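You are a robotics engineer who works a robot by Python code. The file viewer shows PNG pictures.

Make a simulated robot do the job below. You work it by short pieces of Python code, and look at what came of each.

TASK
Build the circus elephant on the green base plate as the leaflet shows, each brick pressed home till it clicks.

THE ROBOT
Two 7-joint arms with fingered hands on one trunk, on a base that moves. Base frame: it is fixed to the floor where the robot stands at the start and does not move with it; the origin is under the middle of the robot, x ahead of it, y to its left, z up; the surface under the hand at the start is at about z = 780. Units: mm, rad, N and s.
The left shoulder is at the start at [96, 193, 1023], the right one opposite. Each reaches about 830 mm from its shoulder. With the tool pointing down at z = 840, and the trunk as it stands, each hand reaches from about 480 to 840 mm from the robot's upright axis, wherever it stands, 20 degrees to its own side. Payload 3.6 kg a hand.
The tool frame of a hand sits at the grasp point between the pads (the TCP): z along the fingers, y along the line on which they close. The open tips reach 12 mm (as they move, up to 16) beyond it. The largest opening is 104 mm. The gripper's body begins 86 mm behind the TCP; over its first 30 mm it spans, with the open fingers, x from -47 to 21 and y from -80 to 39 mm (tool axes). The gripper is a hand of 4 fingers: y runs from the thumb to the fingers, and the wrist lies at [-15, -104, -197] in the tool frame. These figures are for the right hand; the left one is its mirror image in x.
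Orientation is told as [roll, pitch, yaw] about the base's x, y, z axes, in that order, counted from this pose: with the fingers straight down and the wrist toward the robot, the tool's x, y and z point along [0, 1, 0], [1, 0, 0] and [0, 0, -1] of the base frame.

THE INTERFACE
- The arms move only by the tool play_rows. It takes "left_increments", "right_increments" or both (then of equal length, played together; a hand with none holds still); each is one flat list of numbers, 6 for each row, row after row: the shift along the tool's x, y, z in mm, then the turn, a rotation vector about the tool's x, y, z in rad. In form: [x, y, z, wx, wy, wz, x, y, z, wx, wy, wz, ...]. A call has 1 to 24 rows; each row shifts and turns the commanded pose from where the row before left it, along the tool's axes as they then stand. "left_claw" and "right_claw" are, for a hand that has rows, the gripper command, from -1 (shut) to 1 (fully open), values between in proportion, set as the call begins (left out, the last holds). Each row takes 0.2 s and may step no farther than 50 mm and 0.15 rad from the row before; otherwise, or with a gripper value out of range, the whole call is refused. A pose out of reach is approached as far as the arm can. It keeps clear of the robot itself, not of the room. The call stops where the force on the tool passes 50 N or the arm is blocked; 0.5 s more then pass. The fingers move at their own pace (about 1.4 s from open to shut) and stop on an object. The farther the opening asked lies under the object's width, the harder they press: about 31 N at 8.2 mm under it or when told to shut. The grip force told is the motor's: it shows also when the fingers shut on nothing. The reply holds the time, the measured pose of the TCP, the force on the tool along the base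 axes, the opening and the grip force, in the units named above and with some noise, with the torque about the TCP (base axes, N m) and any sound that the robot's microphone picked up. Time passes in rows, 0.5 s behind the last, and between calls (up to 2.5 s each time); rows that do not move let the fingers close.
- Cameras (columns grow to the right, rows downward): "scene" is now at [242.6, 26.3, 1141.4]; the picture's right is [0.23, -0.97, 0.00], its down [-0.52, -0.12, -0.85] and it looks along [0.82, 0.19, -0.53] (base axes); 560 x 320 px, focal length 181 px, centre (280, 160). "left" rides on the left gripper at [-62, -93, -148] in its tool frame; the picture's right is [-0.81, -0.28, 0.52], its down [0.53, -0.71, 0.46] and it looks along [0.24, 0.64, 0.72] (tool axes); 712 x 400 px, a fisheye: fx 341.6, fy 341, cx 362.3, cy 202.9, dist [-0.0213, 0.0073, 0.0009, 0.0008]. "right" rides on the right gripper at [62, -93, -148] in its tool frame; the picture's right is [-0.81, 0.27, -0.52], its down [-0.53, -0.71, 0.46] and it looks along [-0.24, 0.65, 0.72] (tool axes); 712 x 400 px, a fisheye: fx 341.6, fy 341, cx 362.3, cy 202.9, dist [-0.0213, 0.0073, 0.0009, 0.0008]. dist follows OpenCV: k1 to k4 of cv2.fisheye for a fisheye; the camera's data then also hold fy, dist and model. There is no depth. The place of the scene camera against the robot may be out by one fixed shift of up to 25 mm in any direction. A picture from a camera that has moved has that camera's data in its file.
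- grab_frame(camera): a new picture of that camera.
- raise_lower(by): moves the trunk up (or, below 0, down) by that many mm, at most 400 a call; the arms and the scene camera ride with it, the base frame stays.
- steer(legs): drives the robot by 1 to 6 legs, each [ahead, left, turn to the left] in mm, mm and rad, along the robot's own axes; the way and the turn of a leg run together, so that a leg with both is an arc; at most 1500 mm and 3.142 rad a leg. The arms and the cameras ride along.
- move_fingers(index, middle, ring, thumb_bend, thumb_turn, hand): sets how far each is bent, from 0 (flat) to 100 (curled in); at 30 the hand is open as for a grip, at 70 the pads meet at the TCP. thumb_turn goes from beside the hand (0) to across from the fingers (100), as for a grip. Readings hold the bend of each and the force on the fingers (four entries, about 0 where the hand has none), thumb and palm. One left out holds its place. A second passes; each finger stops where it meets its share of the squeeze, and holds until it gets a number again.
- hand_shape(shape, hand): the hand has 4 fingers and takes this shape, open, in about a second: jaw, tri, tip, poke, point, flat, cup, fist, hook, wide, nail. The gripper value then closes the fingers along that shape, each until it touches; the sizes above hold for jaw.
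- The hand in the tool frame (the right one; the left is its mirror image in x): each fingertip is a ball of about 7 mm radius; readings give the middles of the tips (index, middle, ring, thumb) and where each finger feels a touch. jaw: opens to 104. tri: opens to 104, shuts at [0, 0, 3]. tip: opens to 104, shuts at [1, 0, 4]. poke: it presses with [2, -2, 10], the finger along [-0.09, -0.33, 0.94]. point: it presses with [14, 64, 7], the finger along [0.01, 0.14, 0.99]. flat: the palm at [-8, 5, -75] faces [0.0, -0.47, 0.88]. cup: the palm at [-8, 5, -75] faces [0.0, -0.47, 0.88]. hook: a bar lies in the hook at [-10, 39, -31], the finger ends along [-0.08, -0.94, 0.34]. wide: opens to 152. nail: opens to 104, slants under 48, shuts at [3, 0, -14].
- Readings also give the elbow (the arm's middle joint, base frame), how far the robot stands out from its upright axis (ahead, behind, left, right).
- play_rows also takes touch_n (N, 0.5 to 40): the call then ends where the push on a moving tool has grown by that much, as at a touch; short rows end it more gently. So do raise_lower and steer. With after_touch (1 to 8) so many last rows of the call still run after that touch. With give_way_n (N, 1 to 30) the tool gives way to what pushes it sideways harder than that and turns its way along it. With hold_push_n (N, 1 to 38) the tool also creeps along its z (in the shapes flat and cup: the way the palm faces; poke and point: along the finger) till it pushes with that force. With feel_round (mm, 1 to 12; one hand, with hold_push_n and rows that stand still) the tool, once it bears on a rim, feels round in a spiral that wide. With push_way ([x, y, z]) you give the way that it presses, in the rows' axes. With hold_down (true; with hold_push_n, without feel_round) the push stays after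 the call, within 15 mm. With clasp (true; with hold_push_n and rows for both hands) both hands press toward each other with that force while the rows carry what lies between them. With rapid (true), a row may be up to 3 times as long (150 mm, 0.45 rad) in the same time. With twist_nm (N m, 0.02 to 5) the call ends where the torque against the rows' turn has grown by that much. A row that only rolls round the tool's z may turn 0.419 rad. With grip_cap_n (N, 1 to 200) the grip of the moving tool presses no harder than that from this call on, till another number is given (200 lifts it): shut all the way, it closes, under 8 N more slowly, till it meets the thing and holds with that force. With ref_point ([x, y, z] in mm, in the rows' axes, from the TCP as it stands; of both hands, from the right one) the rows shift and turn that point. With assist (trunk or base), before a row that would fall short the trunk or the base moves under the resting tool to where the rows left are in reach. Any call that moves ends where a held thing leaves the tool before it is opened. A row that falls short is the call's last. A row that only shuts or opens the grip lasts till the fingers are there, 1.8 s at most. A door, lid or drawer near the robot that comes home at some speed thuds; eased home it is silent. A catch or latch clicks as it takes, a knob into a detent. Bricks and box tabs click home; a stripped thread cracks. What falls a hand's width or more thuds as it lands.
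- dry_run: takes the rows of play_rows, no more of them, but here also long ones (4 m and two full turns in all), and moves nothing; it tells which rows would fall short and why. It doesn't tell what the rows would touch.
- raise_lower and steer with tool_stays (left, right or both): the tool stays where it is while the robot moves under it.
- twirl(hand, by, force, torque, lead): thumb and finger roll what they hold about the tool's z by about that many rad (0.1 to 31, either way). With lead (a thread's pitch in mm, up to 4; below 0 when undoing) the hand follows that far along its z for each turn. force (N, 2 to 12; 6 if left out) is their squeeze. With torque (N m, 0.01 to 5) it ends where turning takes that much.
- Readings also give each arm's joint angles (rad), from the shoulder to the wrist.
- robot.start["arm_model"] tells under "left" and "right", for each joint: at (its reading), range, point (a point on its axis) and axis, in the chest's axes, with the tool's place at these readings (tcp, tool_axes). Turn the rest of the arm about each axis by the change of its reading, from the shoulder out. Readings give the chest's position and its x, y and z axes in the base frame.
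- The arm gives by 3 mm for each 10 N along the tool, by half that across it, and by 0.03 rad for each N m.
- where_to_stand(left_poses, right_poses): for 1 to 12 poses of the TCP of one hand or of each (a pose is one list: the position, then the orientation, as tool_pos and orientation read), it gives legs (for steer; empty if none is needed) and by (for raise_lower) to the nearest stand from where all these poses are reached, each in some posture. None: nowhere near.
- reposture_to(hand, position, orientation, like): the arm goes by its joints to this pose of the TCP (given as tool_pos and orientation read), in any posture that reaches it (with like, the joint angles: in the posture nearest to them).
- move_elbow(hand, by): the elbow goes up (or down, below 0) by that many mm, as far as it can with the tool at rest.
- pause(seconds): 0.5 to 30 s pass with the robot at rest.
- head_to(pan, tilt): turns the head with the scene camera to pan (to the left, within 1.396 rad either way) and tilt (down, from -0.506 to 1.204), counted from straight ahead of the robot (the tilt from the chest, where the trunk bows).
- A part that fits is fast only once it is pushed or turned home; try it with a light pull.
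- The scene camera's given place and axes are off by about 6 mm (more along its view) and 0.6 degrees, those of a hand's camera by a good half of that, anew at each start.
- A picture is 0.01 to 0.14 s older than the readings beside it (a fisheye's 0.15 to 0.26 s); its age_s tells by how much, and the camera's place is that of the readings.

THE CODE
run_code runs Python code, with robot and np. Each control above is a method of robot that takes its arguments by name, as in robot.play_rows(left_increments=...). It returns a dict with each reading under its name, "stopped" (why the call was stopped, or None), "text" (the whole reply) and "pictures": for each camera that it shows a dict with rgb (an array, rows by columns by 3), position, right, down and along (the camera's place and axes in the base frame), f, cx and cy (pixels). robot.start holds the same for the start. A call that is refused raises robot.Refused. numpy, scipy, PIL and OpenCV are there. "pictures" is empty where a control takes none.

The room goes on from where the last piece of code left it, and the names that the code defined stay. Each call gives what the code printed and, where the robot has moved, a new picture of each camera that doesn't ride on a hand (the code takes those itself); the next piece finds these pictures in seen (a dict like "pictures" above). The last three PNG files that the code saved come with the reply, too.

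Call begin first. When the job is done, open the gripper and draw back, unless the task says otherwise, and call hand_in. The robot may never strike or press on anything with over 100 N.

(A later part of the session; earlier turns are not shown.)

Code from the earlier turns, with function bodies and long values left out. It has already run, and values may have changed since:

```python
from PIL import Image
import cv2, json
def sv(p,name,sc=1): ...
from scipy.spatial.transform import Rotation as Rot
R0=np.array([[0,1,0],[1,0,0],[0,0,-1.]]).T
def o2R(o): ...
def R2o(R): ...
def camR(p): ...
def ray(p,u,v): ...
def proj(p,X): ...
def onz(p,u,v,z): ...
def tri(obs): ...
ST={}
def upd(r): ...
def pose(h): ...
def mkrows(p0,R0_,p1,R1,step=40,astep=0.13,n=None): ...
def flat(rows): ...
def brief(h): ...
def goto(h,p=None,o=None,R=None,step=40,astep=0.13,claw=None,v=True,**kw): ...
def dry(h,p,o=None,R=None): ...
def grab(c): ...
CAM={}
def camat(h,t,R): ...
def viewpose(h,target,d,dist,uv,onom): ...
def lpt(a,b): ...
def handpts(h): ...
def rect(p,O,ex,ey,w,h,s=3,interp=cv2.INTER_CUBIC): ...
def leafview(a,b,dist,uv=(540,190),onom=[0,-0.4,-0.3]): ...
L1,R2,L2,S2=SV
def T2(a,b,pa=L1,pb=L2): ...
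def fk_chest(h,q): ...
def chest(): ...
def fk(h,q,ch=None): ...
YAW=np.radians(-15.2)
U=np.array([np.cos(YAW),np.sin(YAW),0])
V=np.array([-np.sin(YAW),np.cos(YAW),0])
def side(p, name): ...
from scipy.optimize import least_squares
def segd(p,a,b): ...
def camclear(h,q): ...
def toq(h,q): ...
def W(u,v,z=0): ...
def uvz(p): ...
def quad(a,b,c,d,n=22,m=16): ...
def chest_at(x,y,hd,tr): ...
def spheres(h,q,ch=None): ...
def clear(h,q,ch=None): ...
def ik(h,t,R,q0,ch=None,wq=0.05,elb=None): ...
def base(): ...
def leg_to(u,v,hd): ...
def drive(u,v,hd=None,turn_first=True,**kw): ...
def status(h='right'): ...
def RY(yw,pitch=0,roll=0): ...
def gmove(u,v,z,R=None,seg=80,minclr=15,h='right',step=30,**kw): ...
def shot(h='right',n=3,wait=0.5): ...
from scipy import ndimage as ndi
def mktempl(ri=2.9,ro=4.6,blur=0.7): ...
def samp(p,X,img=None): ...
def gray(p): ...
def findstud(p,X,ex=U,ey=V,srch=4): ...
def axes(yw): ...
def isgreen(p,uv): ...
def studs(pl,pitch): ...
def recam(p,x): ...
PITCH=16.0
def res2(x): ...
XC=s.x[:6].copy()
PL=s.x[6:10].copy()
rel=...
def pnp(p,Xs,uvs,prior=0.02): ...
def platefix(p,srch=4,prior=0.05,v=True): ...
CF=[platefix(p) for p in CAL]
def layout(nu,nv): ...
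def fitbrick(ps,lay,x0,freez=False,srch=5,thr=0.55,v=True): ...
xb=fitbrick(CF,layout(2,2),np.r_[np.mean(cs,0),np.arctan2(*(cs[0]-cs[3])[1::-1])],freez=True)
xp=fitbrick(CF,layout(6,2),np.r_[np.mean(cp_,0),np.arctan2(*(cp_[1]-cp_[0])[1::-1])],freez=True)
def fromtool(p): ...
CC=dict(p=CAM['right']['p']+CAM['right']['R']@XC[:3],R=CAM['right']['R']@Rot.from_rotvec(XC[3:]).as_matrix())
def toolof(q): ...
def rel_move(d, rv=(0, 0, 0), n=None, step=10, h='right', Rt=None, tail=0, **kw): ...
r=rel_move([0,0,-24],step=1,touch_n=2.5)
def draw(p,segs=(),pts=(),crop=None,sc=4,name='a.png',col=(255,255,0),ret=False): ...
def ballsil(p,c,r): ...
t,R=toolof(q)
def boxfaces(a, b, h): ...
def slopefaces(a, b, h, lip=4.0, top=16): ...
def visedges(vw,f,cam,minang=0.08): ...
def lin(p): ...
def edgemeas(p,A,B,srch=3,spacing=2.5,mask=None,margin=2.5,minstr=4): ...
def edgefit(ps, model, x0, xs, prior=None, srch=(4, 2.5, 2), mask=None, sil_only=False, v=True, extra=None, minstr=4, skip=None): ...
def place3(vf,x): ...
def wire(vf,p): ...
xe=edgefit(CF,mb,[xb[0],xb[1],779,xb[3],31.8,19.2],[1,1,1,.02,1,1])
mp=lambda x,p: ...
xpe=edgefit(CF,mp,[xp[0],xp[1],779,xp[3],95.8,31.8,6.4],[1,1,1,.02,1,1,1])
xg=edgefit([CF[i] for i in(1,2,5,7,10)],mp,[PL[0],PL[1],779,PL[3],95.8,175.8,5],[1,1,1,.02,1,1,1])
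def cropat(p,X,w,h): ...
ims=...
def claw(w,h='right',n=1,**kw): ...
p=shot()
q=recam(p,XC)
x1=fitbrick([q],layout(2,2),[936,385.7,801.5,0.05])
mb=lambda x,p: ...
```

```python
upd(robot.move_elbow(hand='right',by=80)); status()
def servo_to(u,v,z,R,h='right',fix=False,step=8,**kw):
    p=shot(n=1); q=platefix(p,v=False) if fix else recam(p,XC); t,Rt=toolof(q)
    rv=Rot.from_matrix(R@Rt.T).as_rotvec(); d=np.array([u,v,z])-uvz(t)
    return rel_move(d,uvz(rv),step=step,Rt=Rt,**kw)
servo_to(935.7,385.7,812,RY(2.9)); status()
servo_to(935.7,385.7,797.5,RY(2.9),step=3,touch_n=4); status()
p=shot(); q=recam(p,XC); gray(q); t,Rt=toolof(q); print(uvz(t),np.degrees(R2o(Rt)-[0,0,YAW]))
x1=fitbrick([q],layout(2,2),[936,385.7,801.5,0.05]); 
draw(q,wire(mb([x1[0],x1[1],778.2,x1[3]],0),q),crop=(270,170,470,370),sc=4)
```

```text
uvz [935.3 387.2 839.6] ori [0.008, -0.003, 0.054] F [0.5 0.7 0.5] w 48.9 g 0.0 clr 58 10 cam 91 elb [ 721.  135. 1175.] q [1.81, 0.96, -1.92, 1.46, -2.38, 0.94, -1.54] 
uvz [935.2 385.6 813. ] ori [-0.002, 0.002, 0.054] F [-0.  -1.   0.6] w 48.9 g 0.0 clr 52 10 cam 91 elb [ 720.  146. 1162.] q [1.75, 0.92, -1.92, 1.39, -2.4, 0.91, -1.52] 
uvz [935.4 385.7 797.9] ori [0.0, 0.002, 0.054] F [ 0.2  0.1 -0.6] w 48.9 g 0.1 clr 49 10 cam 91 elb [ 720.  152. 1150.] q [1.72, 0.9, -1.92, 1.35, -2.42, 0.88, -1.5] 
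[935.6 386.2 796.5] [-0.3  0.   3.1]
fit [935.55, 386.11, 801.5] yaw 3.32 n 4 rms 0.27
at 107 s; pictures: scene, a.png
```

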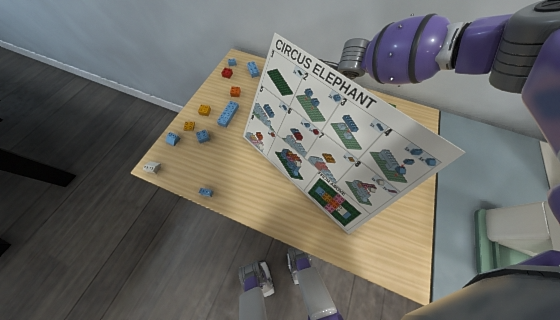

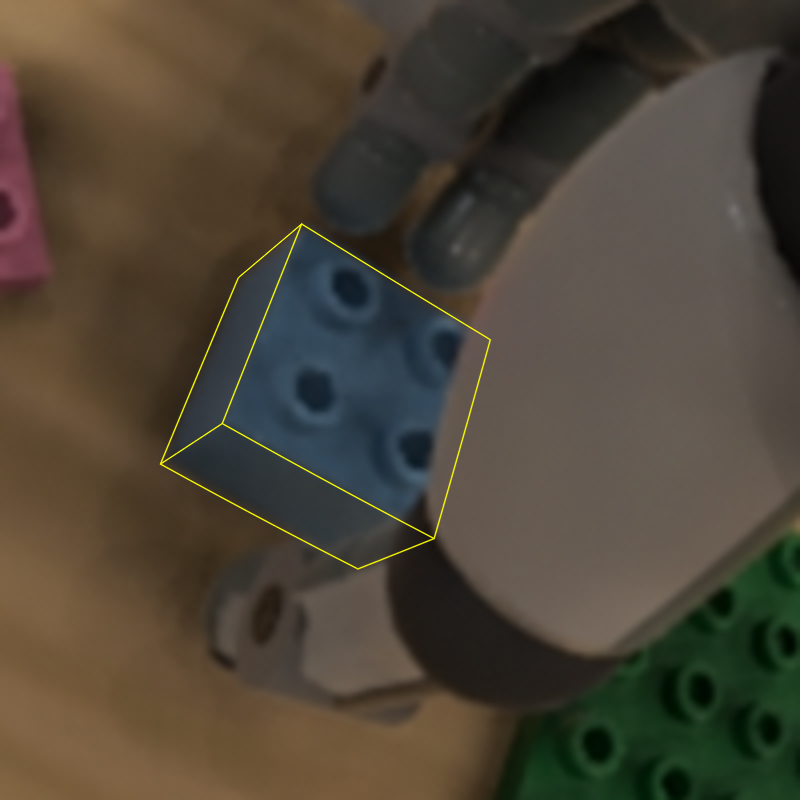

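```python
def hand():
    print({k[6:]:ST[k] for k in ST if k.startswith('right_') and k[6:] in('width','finger_force','bend','finger forces','fingertips','wrist_force','moment') or 'touch' in k}, [ (k,ST[k]) for k in ST if 'sound' in k or 'heard' in k])
r=claw(0,n=6,grip_cap_n=6); hand(); print(r.keys())
p1=recam(shot(),XC)
r=claw(0,n=4,grip_cap_n=25); hand()
p2=recam(shot(),XC)
rel_move([0,0,25],step=5); hand()
p3=recam(shot(),XC)
w_=wire(mb([x1[0],x1[1],778.2,x1[3]],0),q)
ims=[draw(dict(q,rgb=pp['rgb']),w_,crop=(290,190,440,340),sc=3.5,ret=True) for pp in(p1,p2,p3)]
Image.fromarray(np.hstack(ims)).save('a.png')
```

```text
{'wrist_force': [-0.6, -0.6, -0.1], 'moment': [-0.05, -0.02, 0.01], 'width': 26.0, 'finger_force': 6.0, 'bend': [61.0, 61.0, 100.0, 58.0, 100.0], 'finger forces': [2.8, 3.9, 0.0, 0.1, 6.6, 0.1], 'fingertips': [[7.9, 18.9, 3.7], [-9.0, 18.0, 4.0], [-25.8, -5.5, -63.2], [0.0, -24.1, 2.6]], 'touch': [[9.1, 13.9, 3.8], [-9.1, 12.8, 4.2], None, [1.0, -18.7, 3.0]]} []
dict_keys(['stopped', 'text', 'clock', 'left_tool_pos', 'left_orientation', 'left_wrist_force', 'left_mean force', 'left_moment', 'left_width', 'left_finger_force', 'left_shape', 'left_bend', 'left_finger forces', 'left_fingertips', 'left_joint angles', 'left_elbow', 'right_tool_pos', 'right_orientation', 'right_wrist_force', 'right_mean force', 'right_moment', 'right_width', 'right_finger_force', 'right_shape', 'right_bend', 'right_finger forces', 'right_fingertips', 'right_touch', 'right_joint angles', 'right_elbow', "right joints allow a turn about the tool's z of", 'trunk travel left (down, up)', 'robot x, y, heading', 'stands out', 'chest position', 'chest axes', 'head pan, tilt', 'stops so far', 'pictures'])
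{'wrist_force': [0.0, -0.5, -0.4], 'moment': [-0.03, -0.06, 0.0], 'width': 22.0, 'finger_force': 25.1, 'bend': [62.0, 62.0, 100.0, 58.0, 100.0], 'finger forces': [11.5, 11.6, 0.0, 0.0, 23.3, 0.0], 'fingertips': [[9.0, 18.6, 4.0], [-8.2, 17.4, 4.0], [-24.6, -3.6, -66.5], [0.1, -22.6, 2.8]], 'touch': [[9.0, 14.0, 4.3], [-8.9, 13.4, 4.3], None, [0.5, -18.1, 2.4]]} []
{'wrist_force': [-0.3, 0.2, 0.5], 'moment': [0.0, 0.0, -0.01], 'width': 22.4, 'finger_force': 25.4, 'bend': [62.0, 62.0, 100.0, 58.0, 100.0], 'finger forces': [11.5, 11.7, 0.1, 0.0, 23.1, 0.0], 'fingertips': [[9.0, 18.6, 4.0], [-8.2, 17.4, 4.0], [-24.6, -3.6, -66.5], [0.1, -22.6, 2.8]], 'touch': [[8.8, 13.7, 3.5], [-9.1, 14.1, 4.1], None, [0.3, -17.8, 2.8]]} []
at 113 s; pictures: scene, a.png
```

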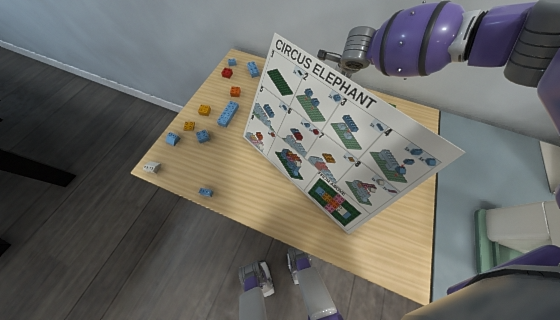

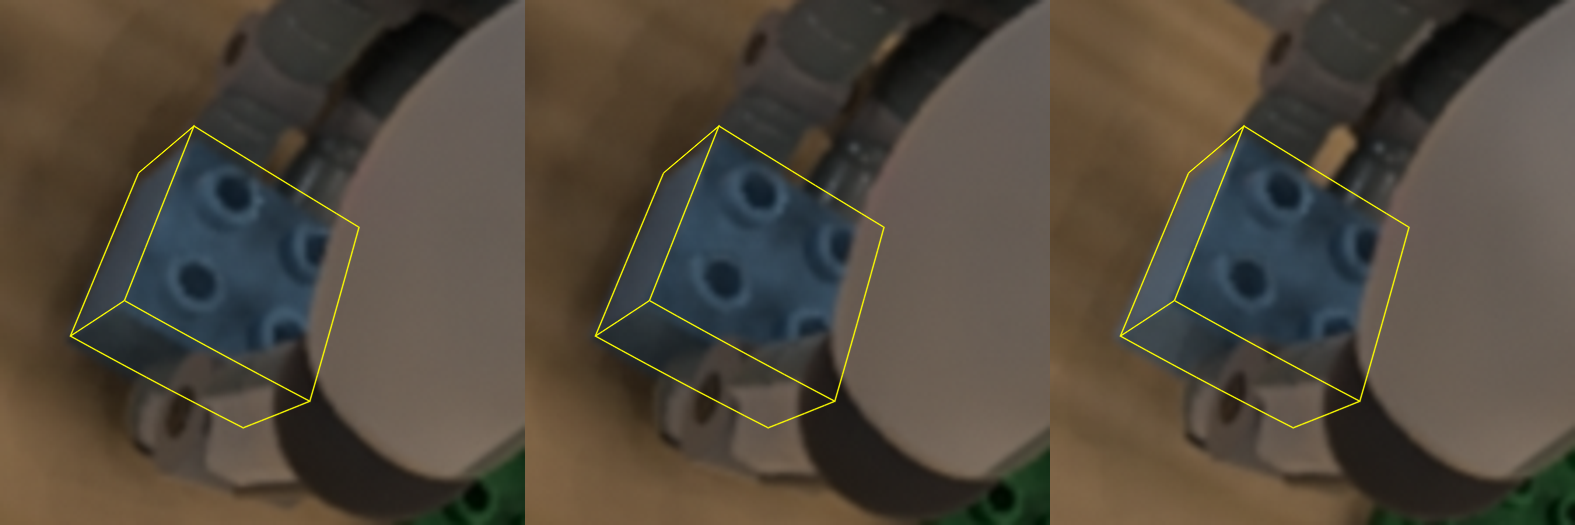

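```python
BH=19.2; STH=4.4
def mkmask(poly=((403,205),(395,226),(381,255),(375,281),(355,285),(334,288),(324,303),(325,325),(340,345),(500,345),(500,205))):
    m=np.zeros((400,712),np.uint8); cv2.fillPoly(m,[np.array(poly,np.int32)],1); return m.astype(bool)
MASK=mkmask()
def inH(x,p,v):
    t,R=toolof(p); return t+(x[:3]+np.atleast_2d(v)@Rot.from_rotvec(x[3:6]).as_matrix().T)@(R@R0).T
def shape_of(kind):
    # returns (verts,faces), stud tops ; local x along U (grip line), y along V
    if kind[0]=='box':
        _,nu,nv,h=kind; return boxfaces(nu*16-0.3,nv*16-0.3,h), np.c_[layout(nu,nv),np.full(nu*nv,h+STH)]
    if kind[0]=='slope':
        v,f=slopefaces(31.7,31.7,BH,LIP,15.85); s=np.array([[-8,-8,BH+STH],[8,-8,BH+STH]],float)
        Rz=Rot.from_euler('z',kind[1],degrees=True).as_matrix(); return (v@Rz.T,f), s@Rz.T
LIP=4.0
def fitheld(ps,kind,x0,sig=(3,3,0.5,.04,.04,.08),mask=None,v=True,srch=(4,2.5,2),studsr=3,show=True,crop=(280,180,450,350)):
    mask=MASK if mask is None else mask
    (vv,ff),sl=shape_of(kind); x=np.array(x0,float); x0=x.copy()
    model=lambda y,p:(inH(y,p,vv),ff)
    for it in range(2):
        ob=[]
        for p in ps:
            gray(p); t,R=toolof(p)
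            for i,X in enumerate(inH(x,p,sl)):
                uv=proj(p,X); u_,v_=int(uv[0]),int(uv[1])
                if not(10<u_<700 and 10<v_<390) or mask[v_-5:v_+6,u_-5:u_+6].any(): continue
                a,s,_=findstud(p,X,R[:,1],R[:,0],srch=studsr if it==0 else 2)
                if s>0.55: ob.append((p,i,a))
        ex=lambda y: np.r_[np.concatenate([(proj(p,inH(y,p,sl[i])[0])-a)*2 for p,i,a in ob]+[np.zeros(0)]),(y-x0)/np.array(sig)*0.6]
        if it==0 and ob: x=least_squares(ex,x,x_scale=[1,1,1,.03,.03,.03]).x
        x=edgefit(ps,model,x,[1,1,1,.03,.03,.03],srch=srch if it==0 else (2,),mask=mask,extra=ex,v=False,minstr=2.5)
    if v: print('held',x[:3].round(2).tolist(),'rot deg',np.degrees(x[3:]).round(2).tolist(),'studs',len(ob),'res',np.round(ex(x)[:-6]/2,1)[:8])
    if show: draw(ps[-1],wire(model(x,ps[-1]),ps[-1]),inH(x,ps[-1],sl),crop=crop,sc=5)
    return x
K22=('box',2,2,BH)
xh=fitheld([p2],K22,[-2,0,-18.3,0,0,0],show=False)
xh=fitheld([p3],K22,[-2,0,-18.3,0,0,0])
gmove(930,340,860,RY(0)); p4=recam(shot(),XC)
xh=fitheld([p4],K22,[-2,0,-18.3,0,0,0],show=False)
```

```text
held [-0.46, -0.43, -20.8] rot deg [0.97, -0.12, -1.67] studs 2 res [ 0.1  0.1  0.  -0.1]
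held [-0.21, -0.45, -21.19] rot deg [1.37, -0.3, -1.83] studs 2 res [ 0.2  0.1  0.2 -0.1]
uvz [928.5 340.2 858.9] ori [0.005, 0.001, -0.004] F [ 0.9  0.4 -0.1] w 22.4 g 25.2 clr 70 10 cam 91 elb [ 712.   90. 1183.] q [1.83, 1.11, -1.9, 1.6, -2.4, 1.01, -1.54] 
held [-0.79, -0.31, -20.43] rot deg [1.11, 0.05, -1.9] studs 2 res [ 0.3  0.1  0.2 -0.4]
at 114 s; pictures: scene, a.png
```

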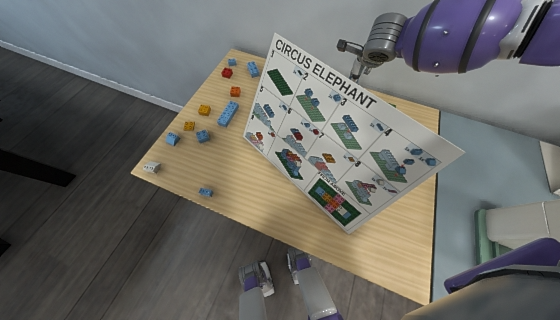

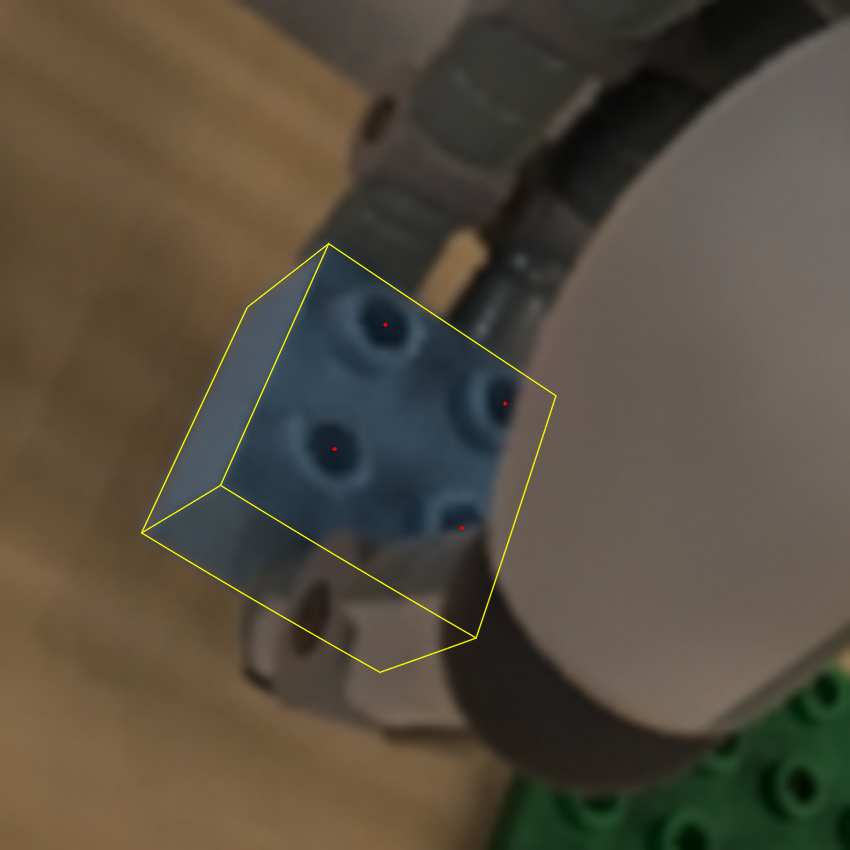

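```python
ZP=PL[2]-STH   # top of base plate
def target(col,zb):
    eu,ev=axes(PL[3]); return W(PL[0],PL[1],ZP+zb)-(col-5)*PITCH*ev, np.array([eu,ev,[0,0,1.]]).T
def brickerr(q,xh,col,zb):
    B,Rb=target(col,zb); t,R=toolof(q); RH=R@R0
    b=t+RH@xh[:3]; Rc=RH@Rot.from_rotvec(xh[3:]).as_matrix()
    return Rb.T@(b-B), np.degrees(Rot.from_matrix(Rb.T@Rc).as_rotvec())
def toolgoal(xh,col,zb,dz,off=(0,0)):
    B,Rb=target(col,zb); RH=Rb@Rot.from_rotvec(xh[3:]).as_matrix().T
    return B+Rb@np.array([off[0],off[1],dz])-RH@xh[:3], RH@R0
def look(n=2,v=False): return platefix(shot(n=n),v=v)
def align(xh,col,zb,dz,iters=3,tol=0.35,off=(0,0),step=6,gain=1.0):
    for i in range(iters+1):
        q=look(); e,a=brickerr(q,xh,col,zb); print(' err',e.round(2).tolist(),a.round(2).tolist())
        if i==iters or (np.hypot(e[0]-off[0],e[1]-off[1])<tol and abs(e[2]-dz)<1.2 and abs(a).max()<0.5): break
        tg,Rg=toolgoal(xh,col,zb,dz,off); t,Rt=toolof(q)
        r=rel_move(uvz(tg-t)*gain,uvz(Rot.from_matrix(Rg@Rt.T).as_rotvec())*gain,step=step,Rt=Rt,touch_n=4)
        if r['stopped']: print(r['stopped']); q=look(); break
    return q
def shape_of(kind):
    if kind[0]=='box':
        _,nu,nv,h=kind; v,f=boxfaces(nu*16-0.5,nv*16-0.5,h-0.3); v[:,2]+=0.15; return (v,f), np.c_[layout(nu,nv),np.full(nu*nv,h+STH-0.3)]
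    if kind[0]=='slope':
        v,f=slopefaces(31.5,31.5,BH-0.3,LIP,15.75); v[:,2]+=0.15; s=np.array([[-8,-8,BH+STH-0.3],[8,-8,BH+STH-0.3]],float)
        Rz=Rot.from_euler('z',kind[1],degrees=True).as_matrix(); return (v@Rz.T,f), s@Rz.T
xh=fitheld([p3,p4],K22,[-2,0,-18.3,0,0,0],sig=(3,3,0.05,.04,.04,.08),show=False)
tg,Rg=toolgoal(xh,1.5,0,22); print(uvz(tg)); gmove(*uvz(tg),Rg)
q=align(xh,1.5,0,9)
xh2=fitheld([q],K22,xh,sig=(3,3,0.05,.04,.04,.08),show=False)
def showplace(q,xh,kind,col,zb,name='a.png',crop=(250,170,450,370),sc=4.5):
    (vv,ff),sl=shape_of(kind); B,Rb=target(col,zb)
    im=draw(q,wire((inH(xh,q,vv),ff),q),studs(PL,PITCH),crop=crop,sc=sc,ret=True)
    f=lambda X: np.round((proj(q,X)-crop[:2])*sc*16-8).astype(np.int32)
    for sg in wire((B+vv@Rb.T,ff),q): cv2.polylines(im,[f(np.linspace(sg[0],sg[1],6))],False,(0,255,255),1,cv2.LINE_AA,4)
    Image.fromarray(im).save(name)
showplace(q,xh,K22,1.5,0); status()
```

```text
held [-2.08, 0.42, -18.31] rot deg [1.24, 0.46, -2.09] studs 4 res [ 0.3  0.1  0.4 -0.4  0.2  0.1  0.3 -0.6]
[919.3 304.9 824.7]
uvz [919.8 302.8 825.8] ori [-0.024, -0.008, 0.025] F [ 0.5 -0.3 -0.2] w 22.4 g 25.0 clr 66 10 cam 91 elb [ 704.   74. 1180.] q [1.8, 1.16, -1.97, 1.63, -2.49, 0.93, -1.49] 
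 err [0.25, -1.89, 24.4] [-0.38, -0.3, -0.3]
 err [0.26, 1.48, 8.54] [-0.0, -0.18, 0.15]
 err [0.65, 0.6, 8.55] [0.01, -0.12, 0.17]
 err [-0.19, -0.82, 9.6] [-0.24, 0.5, 0.16]
held [-1.81, 0.35, -18.31] rot deg [1.29, 1.23, -3.1] studs 2 res [ 0.2  0.1  0.5 -0.4]
uvz [919.9 303.6 811.1] ori [-0.022, 0.001, 0.031] F [ 0.1  0.2 -0.1] w 21.6 g 24.9 clr 66 10 cam 91 elb [ 704.   79. 1174.] q [1.76, 1.14, -1.97, 1.59, -2.49, 0.89, -1.48]
at 119 s; pictures: scene, a.png
```

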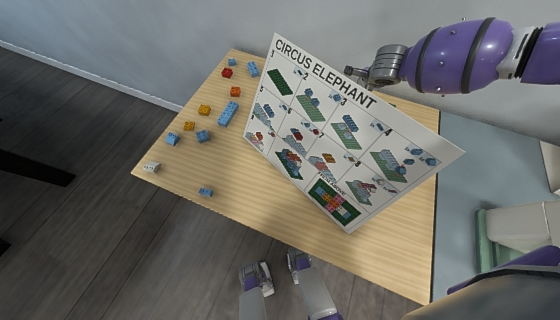

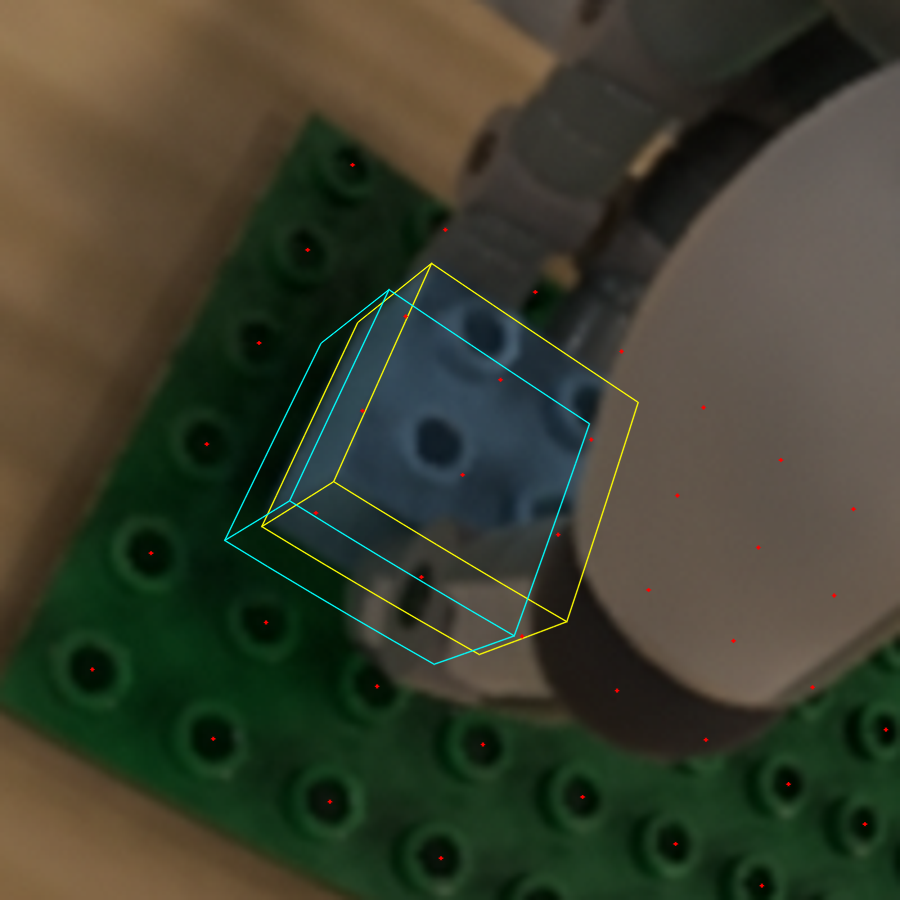

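```python
xh=(xh+xh2)/2
def sounds(r):
    return [l for l in r['text'].split('\n') if any(w in l.lower() for w in('sound','click','heard','thud','micro','felt','feel','sank','sunk','went'))]
r=rel_move([0,0.4,-10.5],step=0.8,touch_n=4); status(); print(sounds(r)); hand()
q=look(); print(brickerr(q,xh,1.5,0)); print(ST['right_mean force'])
xh2=fitheld([q],K22,xh,sig=(3,3,0.05,.04,.04,.08),show=False); print(brickerr(q,xh2,1.5,0))
showplace(q,xh2,K22,1.5,0)
```

```text
uvz [919.5 305.7 807.1] ori [-0.022, 0.001, 0.031] F [ 0.  -0.4  0.9] w 21.4 g 25.2 clr 64 10 cam 91 elb [ 703.   81. 1171.] q [1.75, 1.13, -1.97, 1.57, -2.5, 0.89, -1.47] stopped in row 11 (right hand): the force on the tool changed by as much as was asked; the commanded pose now lies on the row's line, as far along as the tool got
[]
{'wrist_force': [-0.1, -0.4, 0.9], 'moment': [0.01, 0.01, -0.03], 'width': 21.4, 'finger_force': 25.2, 'bend': [61.0, 62.0, 100.0, 58.0, 100.0], 'finger forces': [12.4, 11.9, 0.0, 0.1, 24.5, 0.0], 'fingertips': [[7.9, 18.0, 4.8], [-10.4, 18.0, 3.9], [-24.6, -3.6, -66.5], [-0.2, -21.7, 3.8]], 'touch': [[8.3, 13.8, 3.3], [-9.9, 14.6, 4.0], None, [0.0, -17.8, 3.0]]} []
(array([-0.5,  0.8,  3.8]), array([-0.2,  0.7, -0.5]))
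[-0.48, 0.12, 0.98]
held [-1.74, -0.18, -18.31] rot deg [1.13, 1.02, -1.83] studs 2 res [ 0.1  0.   0.2 -0.5]
(array([-0.2,  0.3,  3.8]), array([-0.3,  0.9,  0.3]))
at 122 s; pictures: scene, a.png
```

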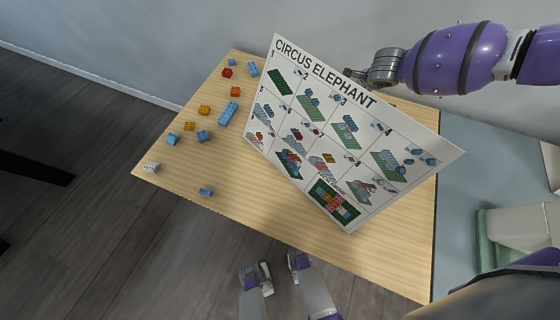

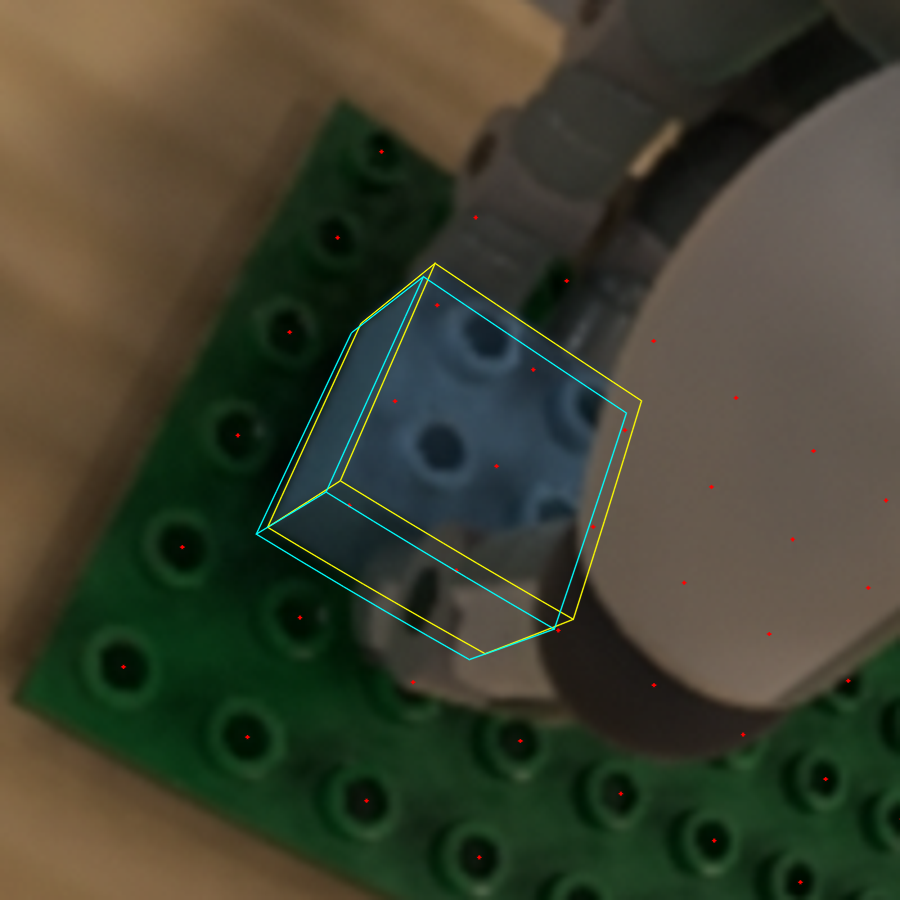

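```python
def press(f,n=8,h='right',**kw):
    r=upd(robot.play_rows(**{h+'_increments':[0.]*6*n},hold_push_n=f,**kw)); return r
def extra(r):
    return {k:v for k,v in r.items() if not k.startswith(('left','right','chest','head','robot x','trunk','stands','pictures','text','stops so'))}
r=press(15,10); status(); print(extra(r)); print(r['text'][-400:]); hand()
q=look(); xh2=fitheld([q],K22,xh,sig=(3,3,0.05,.04,.04,.08),show=False); print(brickerr(q,xh2,1.5,0))
showplace(q,xh2,K22,1.5,0)
```

```text
uvz [918.9 304.7 801.6] ori [-0.017, -0.004, 0.029] F [-1.  -1.  14.8] w 21.6 g 25.1 clr 62 10 cam 91 elb [ 706.   84. 1169.] q [1.73, 1.12, -1.96, 1.56, -2.52, 0.87, -1.45] 
{'stopped': None, 'clock': 124.6, 'heard': 'click'}
-104.4, 1168.8]
right joints allow a turn about the tool's z of: [1.745, -0.698]
trunk travel left (down, up): [-448.0, 88.0]
robot x, y, heading: [311.1, 224.4, 0.438]
stands out: [564.0, 260.0, 486.0, 529.0]
chest position: [350.3, 242.1, 1225.7]
chest axes: [[0.8309, 0.3895, -0.3973], [-0.4248, 0.9053, -0.0008], [0.3594, 0.1694, 0.9177]]
head pan, tilt: [-0.3, 1.15]
heard: click
stops so far: 1
{'wrist_force': [-1.2, -0.7, 14.8], 'moment': [0.0, -0.02, -0.01], 'width': 21.6, 'finger_force': 25.1, 'bend': [62.0, 62.0, 100.0, 58.0, 100.0], 'finger forces': [16.3, 11.9, 0.1, 0.0, 27.4, 0.0], 'fingertips': [[7.9, 18.0, 4.8], [-10.7, 17.5, 4.2], [-24.6, -3.6, -66.5], [-0.9, -23.1, 3.3]], 'touch': [[7.2, 14.9, 5.9], [-9.7, 13.4, 3.8], None, [-1.3, -17.4, 2.8]]} [('heard', 'click')]
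held [-2.08, -0.73, -18.31] rot deg [1.31, 0.88, -1.57] studs 2 res [-0.   0.1  0.2 -0.5]
(array([ 0.3,  0. , -0.1]), array([0.2, 0.2, 0.6]))
at 125 s; pictures: scene, a.png
```

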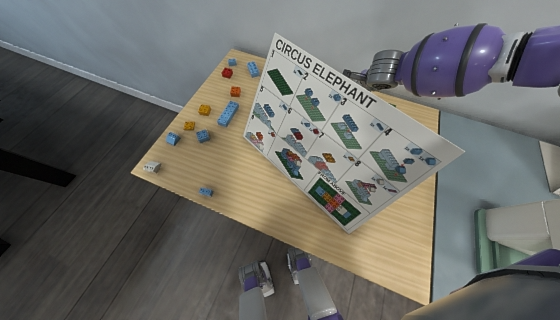

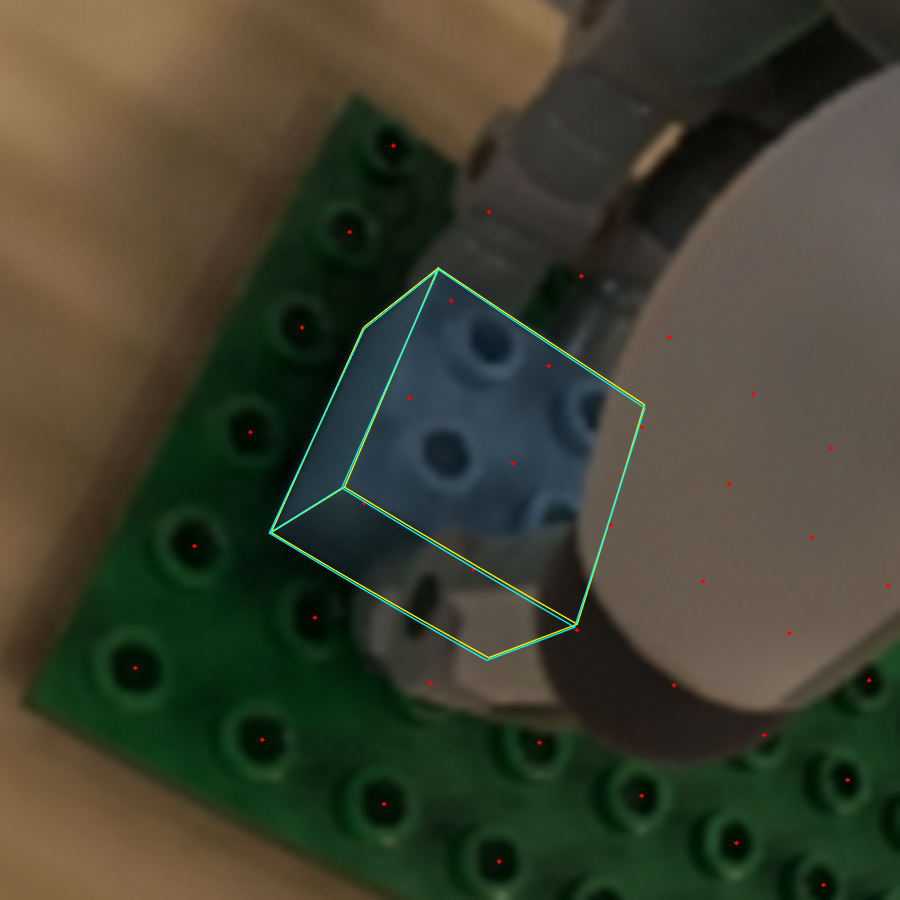

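```python
print(ST['right_mean force'])
def release(up=40,w=46):
    f=np.array(ST['right_wrist_force'])
    if f[2]>4: rel_move([0,0,0.25*(f[2]-2)],n=2)
    r=claw(w,n=3); print('open',ST['right_width'],ST['right_wrist_force'],r.get('heard'))
    r=rel_move([0,0,up],step=6,touch_n=6); print(r['stopped'],r.get('heard'))
release()
gmove(900,240,870,RY(0))
q=look(v=True)
BUILT=[(K22,1.5,0)]
def showbuilt(q,name='a.png',sc=4,w=300,h=200,c=5,z=20):
    segs=[]
    for kind,col,zb in BUILT:
        (vv,ff),sl=shape_of(kind); B,Rb=target(col,zb); segs+=wire((B+vv@Rb.T,ff),q)
    draw(q,segs,crop=cropat(q,target(c,z)[0],w,h),sc=sc,name=name)
x1=fitbrick([q],layout(2,2),np.r_[uvz(target(1.5,BH+STH)[0]),PL[3]]); print(uvz(target(1.5,0)[0]))
showbuilt(q,sc=3)
```

```text
[-2.79, -1.03, 15.05]
open 46.2 [0.3, -0.8, 0.3] None
None None
uvz [901.6 239.2 871.2] ori [0.001, -0.001, 0.007] F [ 0.4  0.6 -0.1] w 46.2 g 0.1 clr 82 10 cam 91 elb [ 666.    2. 1201.] q [1.84, 1.43, -1.91, 1.83, -2.46, 0.96, -1.62] 
platefix n 46 rms 0.22 dx [-2.  -1.5 -1.5] [-0.0181, 0.0175, 0.0218]
fit [917.47, 304.82, 807.98] yaw -0.31 n 4 rms 0.09
[917.4 304.8 784.4]
at 132 s; pictures: scene, a.png
```

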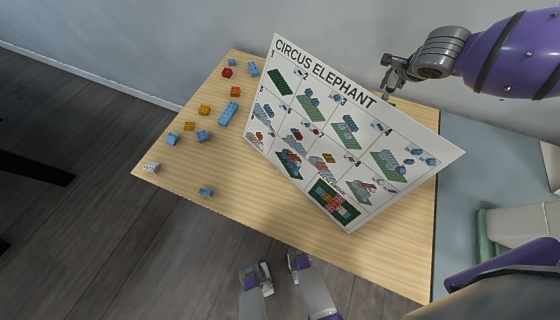

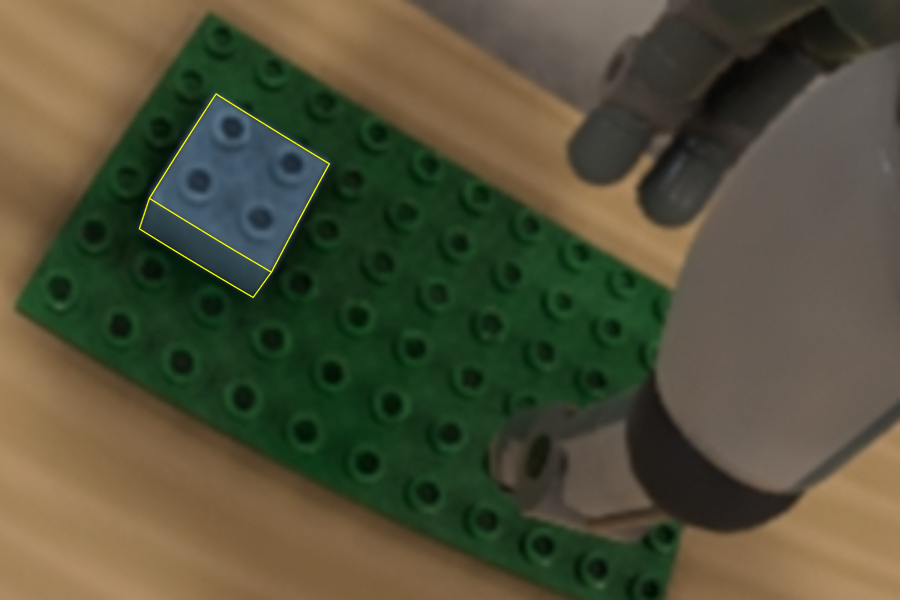

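```python
PL0=PL.copy()
def plateupd(p,srch=6,setit=True):
    global PL
    gray(p); q=recam(p,XC); x=PL.copy()
    for it in range(3):
        Sx=studs(x,PITCH); I=[];uv=[]
        for i,X in enumerate(Sx):
            if not isgreen(q,proj(q,X)): continue
            a,s,_=findstud(q,X,srch=srch if it==0 else 3)
            if s>0.6: I.append(i);uv.append(a)
        f=lambda y:(proj(q,studs([y[0],y[1],PL[2],y[2]],PITCH)[I])-np.array(uv)).ravel()
        s=least_squares(f,x[[0,1,3]],loss='cauchy',f_scale=1,x_scale=[1,1,.01]); x[[0,1,3]]=s.x
    print('plate',x[:2].round(1),round(np.degrees(x[3]),2),'moved from start',(x-PL0)[:2].round(1),'n',len(I),'med',round(float(np.median(abs(s.fun))),2))
    if setit: PL=x
    return x
p=shot(); plateupd(p); q=platefix(p); print(ST['robot x, y, heading'])
x1=fitbrick([q],layout(2,2),np.r_[uvz(target(1.5,BH+STH)[0]),PL[3]]); print(uvz(target(1.5,0)[0]),np.degrees(PL[3]))
```

```text
plate [918.7 250.6] 1.38 moved from start [1.8 1.7] n 46 med 0.18
platefix n 46 rms 0.24 dx [-1.2 -0.3 -0.8] [-0.0005, 0.005, -0.0018]
[311.1, 224.4, 0.438]
fit [917.39, 306.51, 807.98] yaw 1.62 n 4 rms 0.1
[917.4 306.6 784.4] 1.3773385467515231
at 132 s; pictures: scene
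```

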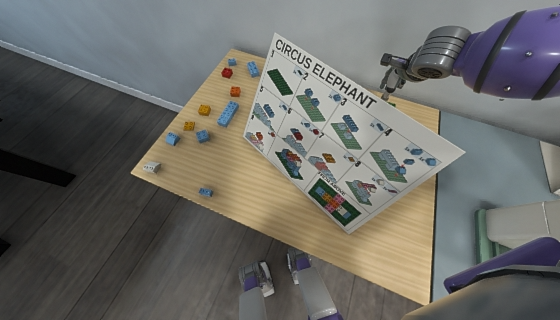

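```python
print('dark table',uvz(onz(S2,135/3,440/3,750)),uvz(onz(S2,0,480/3,750)),'leg',uvz(onz(S2,170/3,700/3,0)))
gmove(870,230,1000,RY(0)); gmove(830,250,1150,RY(15)); gmove(760,330,1170,RY(30))
QTRAV=np.array(ST['right_joint angles']); 
b,h=base(); t,R=pose('right'); Rz=Rot.from_euler('z',h).as_matrix(); TRAV=(Rz.T@(t-b),Rz.T@R); print(TRAV[0],np.degrees(R2o(TRAV[1])))
drive(130,400); drive(130,850,-10,turn_first=False); status()
upd(robot.head_to(pan=-0.2,tilt=0.9))
p=shot(); sv(p,'a.png',2)
```

```text
dark table [ 390.9 1555.5  750. ] [ 242.9 1611.8  750. ] leg [ 125.3 1919.2    0. ]
uvz [870.8 228.4 998.8] ori [-0.002, 0.004, -0.002] F [ 0.2 -0.  -0.3] w 46.2 g 0.1 clr 116 13 cam 91 elb [ 629.  -41. 1215.] q [2.0, 1.62, -1.66, 2.09, -2.22, 1.28, -1.86] 
uvz [ 829.8  250.4 1150.6] ori [-0.001, 0.004, 0.264] F [ 0.2 -0.6  0.3] w 46.2 g 0.1 clr 153 3 cam 91 elb [ 634.  -32. 1230.] q [2.18, 1.59, -1.31, 2.12, -1.85, 1.59, -2.24] 
uvz [ 762.8  328.9 1169.9] ori [0.004, 0.0, 0.524] F [-0.2  0.6  0.6] w 46.2 g 0.1 clr 137 16 cam 91 elb [ 665.    3. 1243.] q [2.19, 1.42, -1.22, 2.25, -1.74, 1.63, -2.18] 
[ 417.7 -313.8 1169.9] [  0.2   0.  -10.3]
base [139.  400.8   0. ] 24.9 None 141.1
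base [123.3 846.5   0. ] -9.6 None 146.4
uvz [ 565.6  577.1 1169.4] ori [0.003, 0.0, -0.084] F [-0.1  0.2  0.2] w 46.2 g 0.0 clr 197 16 cam 91 elb [ 296.  365. 1242.] q [2.19, 1.42, -1.22, 2.25, -1.74, 1.63, -2.18]
at 148 s; pictures: scene, a.png
```

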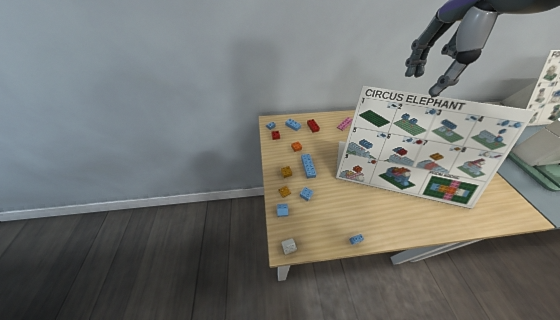

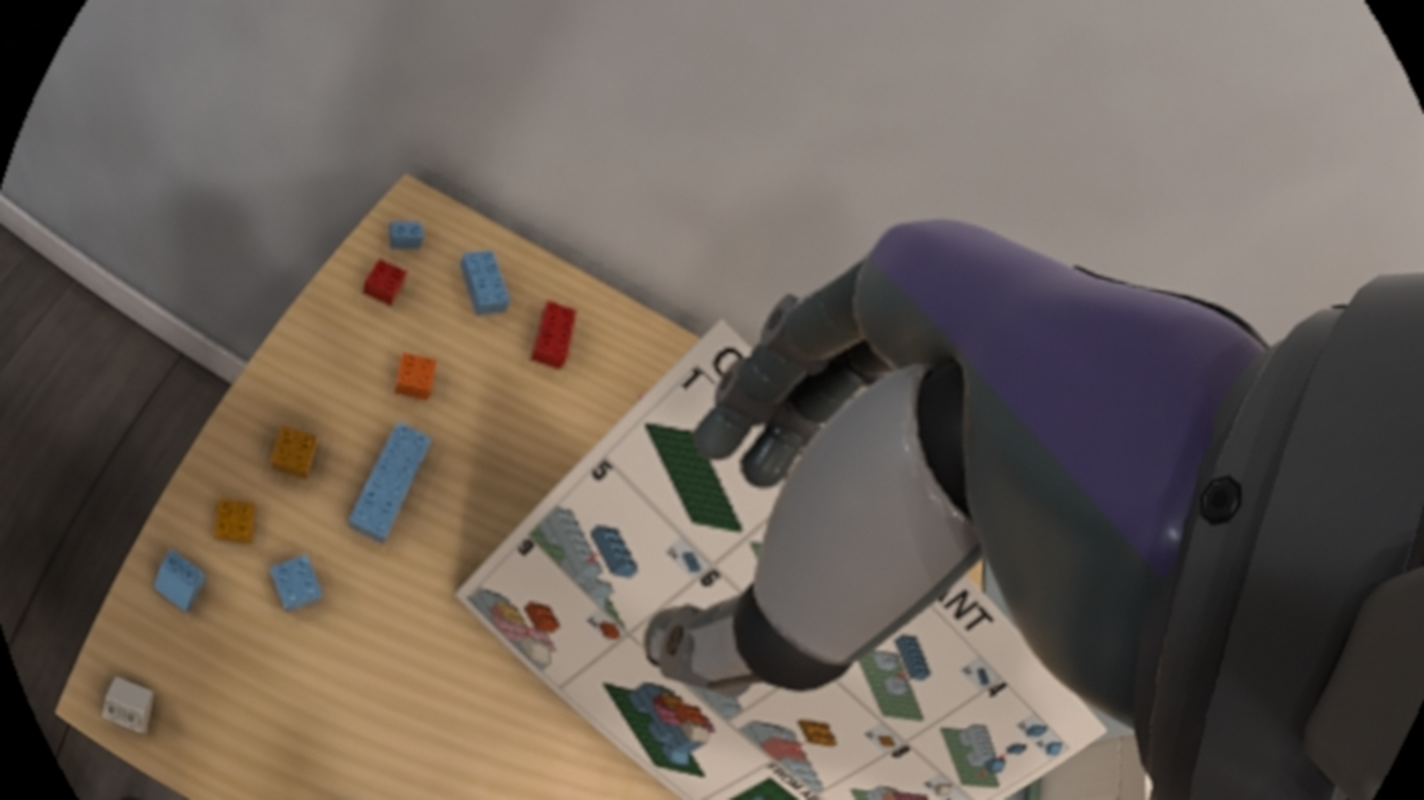

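```python
drive(170,1030); status()
gmove(600,720,960,RY(0)); pa=recam(shot(),XC)
gmove(780,730,930,RY(-10)); pb=recam(shot(),XC)
gmove(480,680,930,RY(0)); pc=recam(shot(),XC)
def top(p,u0,u1,v0,v1,z,s=2.5): return rect(p,W(u1,v1,z),-V,-U,v1-v0,u1-u0,s)
Image.fromarray(np.hstack([top(pb,640,1020,580,880,800,2.6),top(pc,380,760,560,880,800,2.6)])).save('a.png')
sv(pb,'b.png',2)
```

```text
base [ 170.9 1032.1    0. ] -9.9 None 150.7
uvz [ 612.5  759.2 1169.5] ori [0.005, 0.0, -0.087] F [ 0.1 -0.2  0.5] w 46.2 g 0.0 clr 244 16 cam 91 elb [ 345.  547. 1244.] q [2.19, 1.42, -1.22, 2.25, -1.74, 1.63, -2.18] 
uvz [600.2 719.6 959.7] ori [0.001, -0.001, -0.003] F [-0.1  0.3 -0.3] w 46.2 g 0.0 clr 128 16 cam 91 elb [ 273.  532. 1221.] q [1.71, 1.68, -1.56, 2.33, -2.28, 0.94, -2.14] 
uvz [781.1 728.2 933.4] ori [-0.001, 0.004, -0.171] F [ 0.3 -0.  -0.3] w 46.2 g 0.1 clr 100 16 cam 91 elb [ 428.  590. 1187.] q [1.78, 1.13, -1.58, 1.64, -2.21, 0.97, -2.13] 
uvz [485.9 679.5 927.6] ori [0.002, 0.003, 0.003] F [ 0.5  0.4 -0.8] w 46.2 g 0.1 clr 175 16 cam 91 elb [ 150.  545. 1258.] q [1.63, 2.09, -1.78, 2.51, -2.46, 0.65, -2.2]
at 162 s; pictures: scene, a.png, b.png
```

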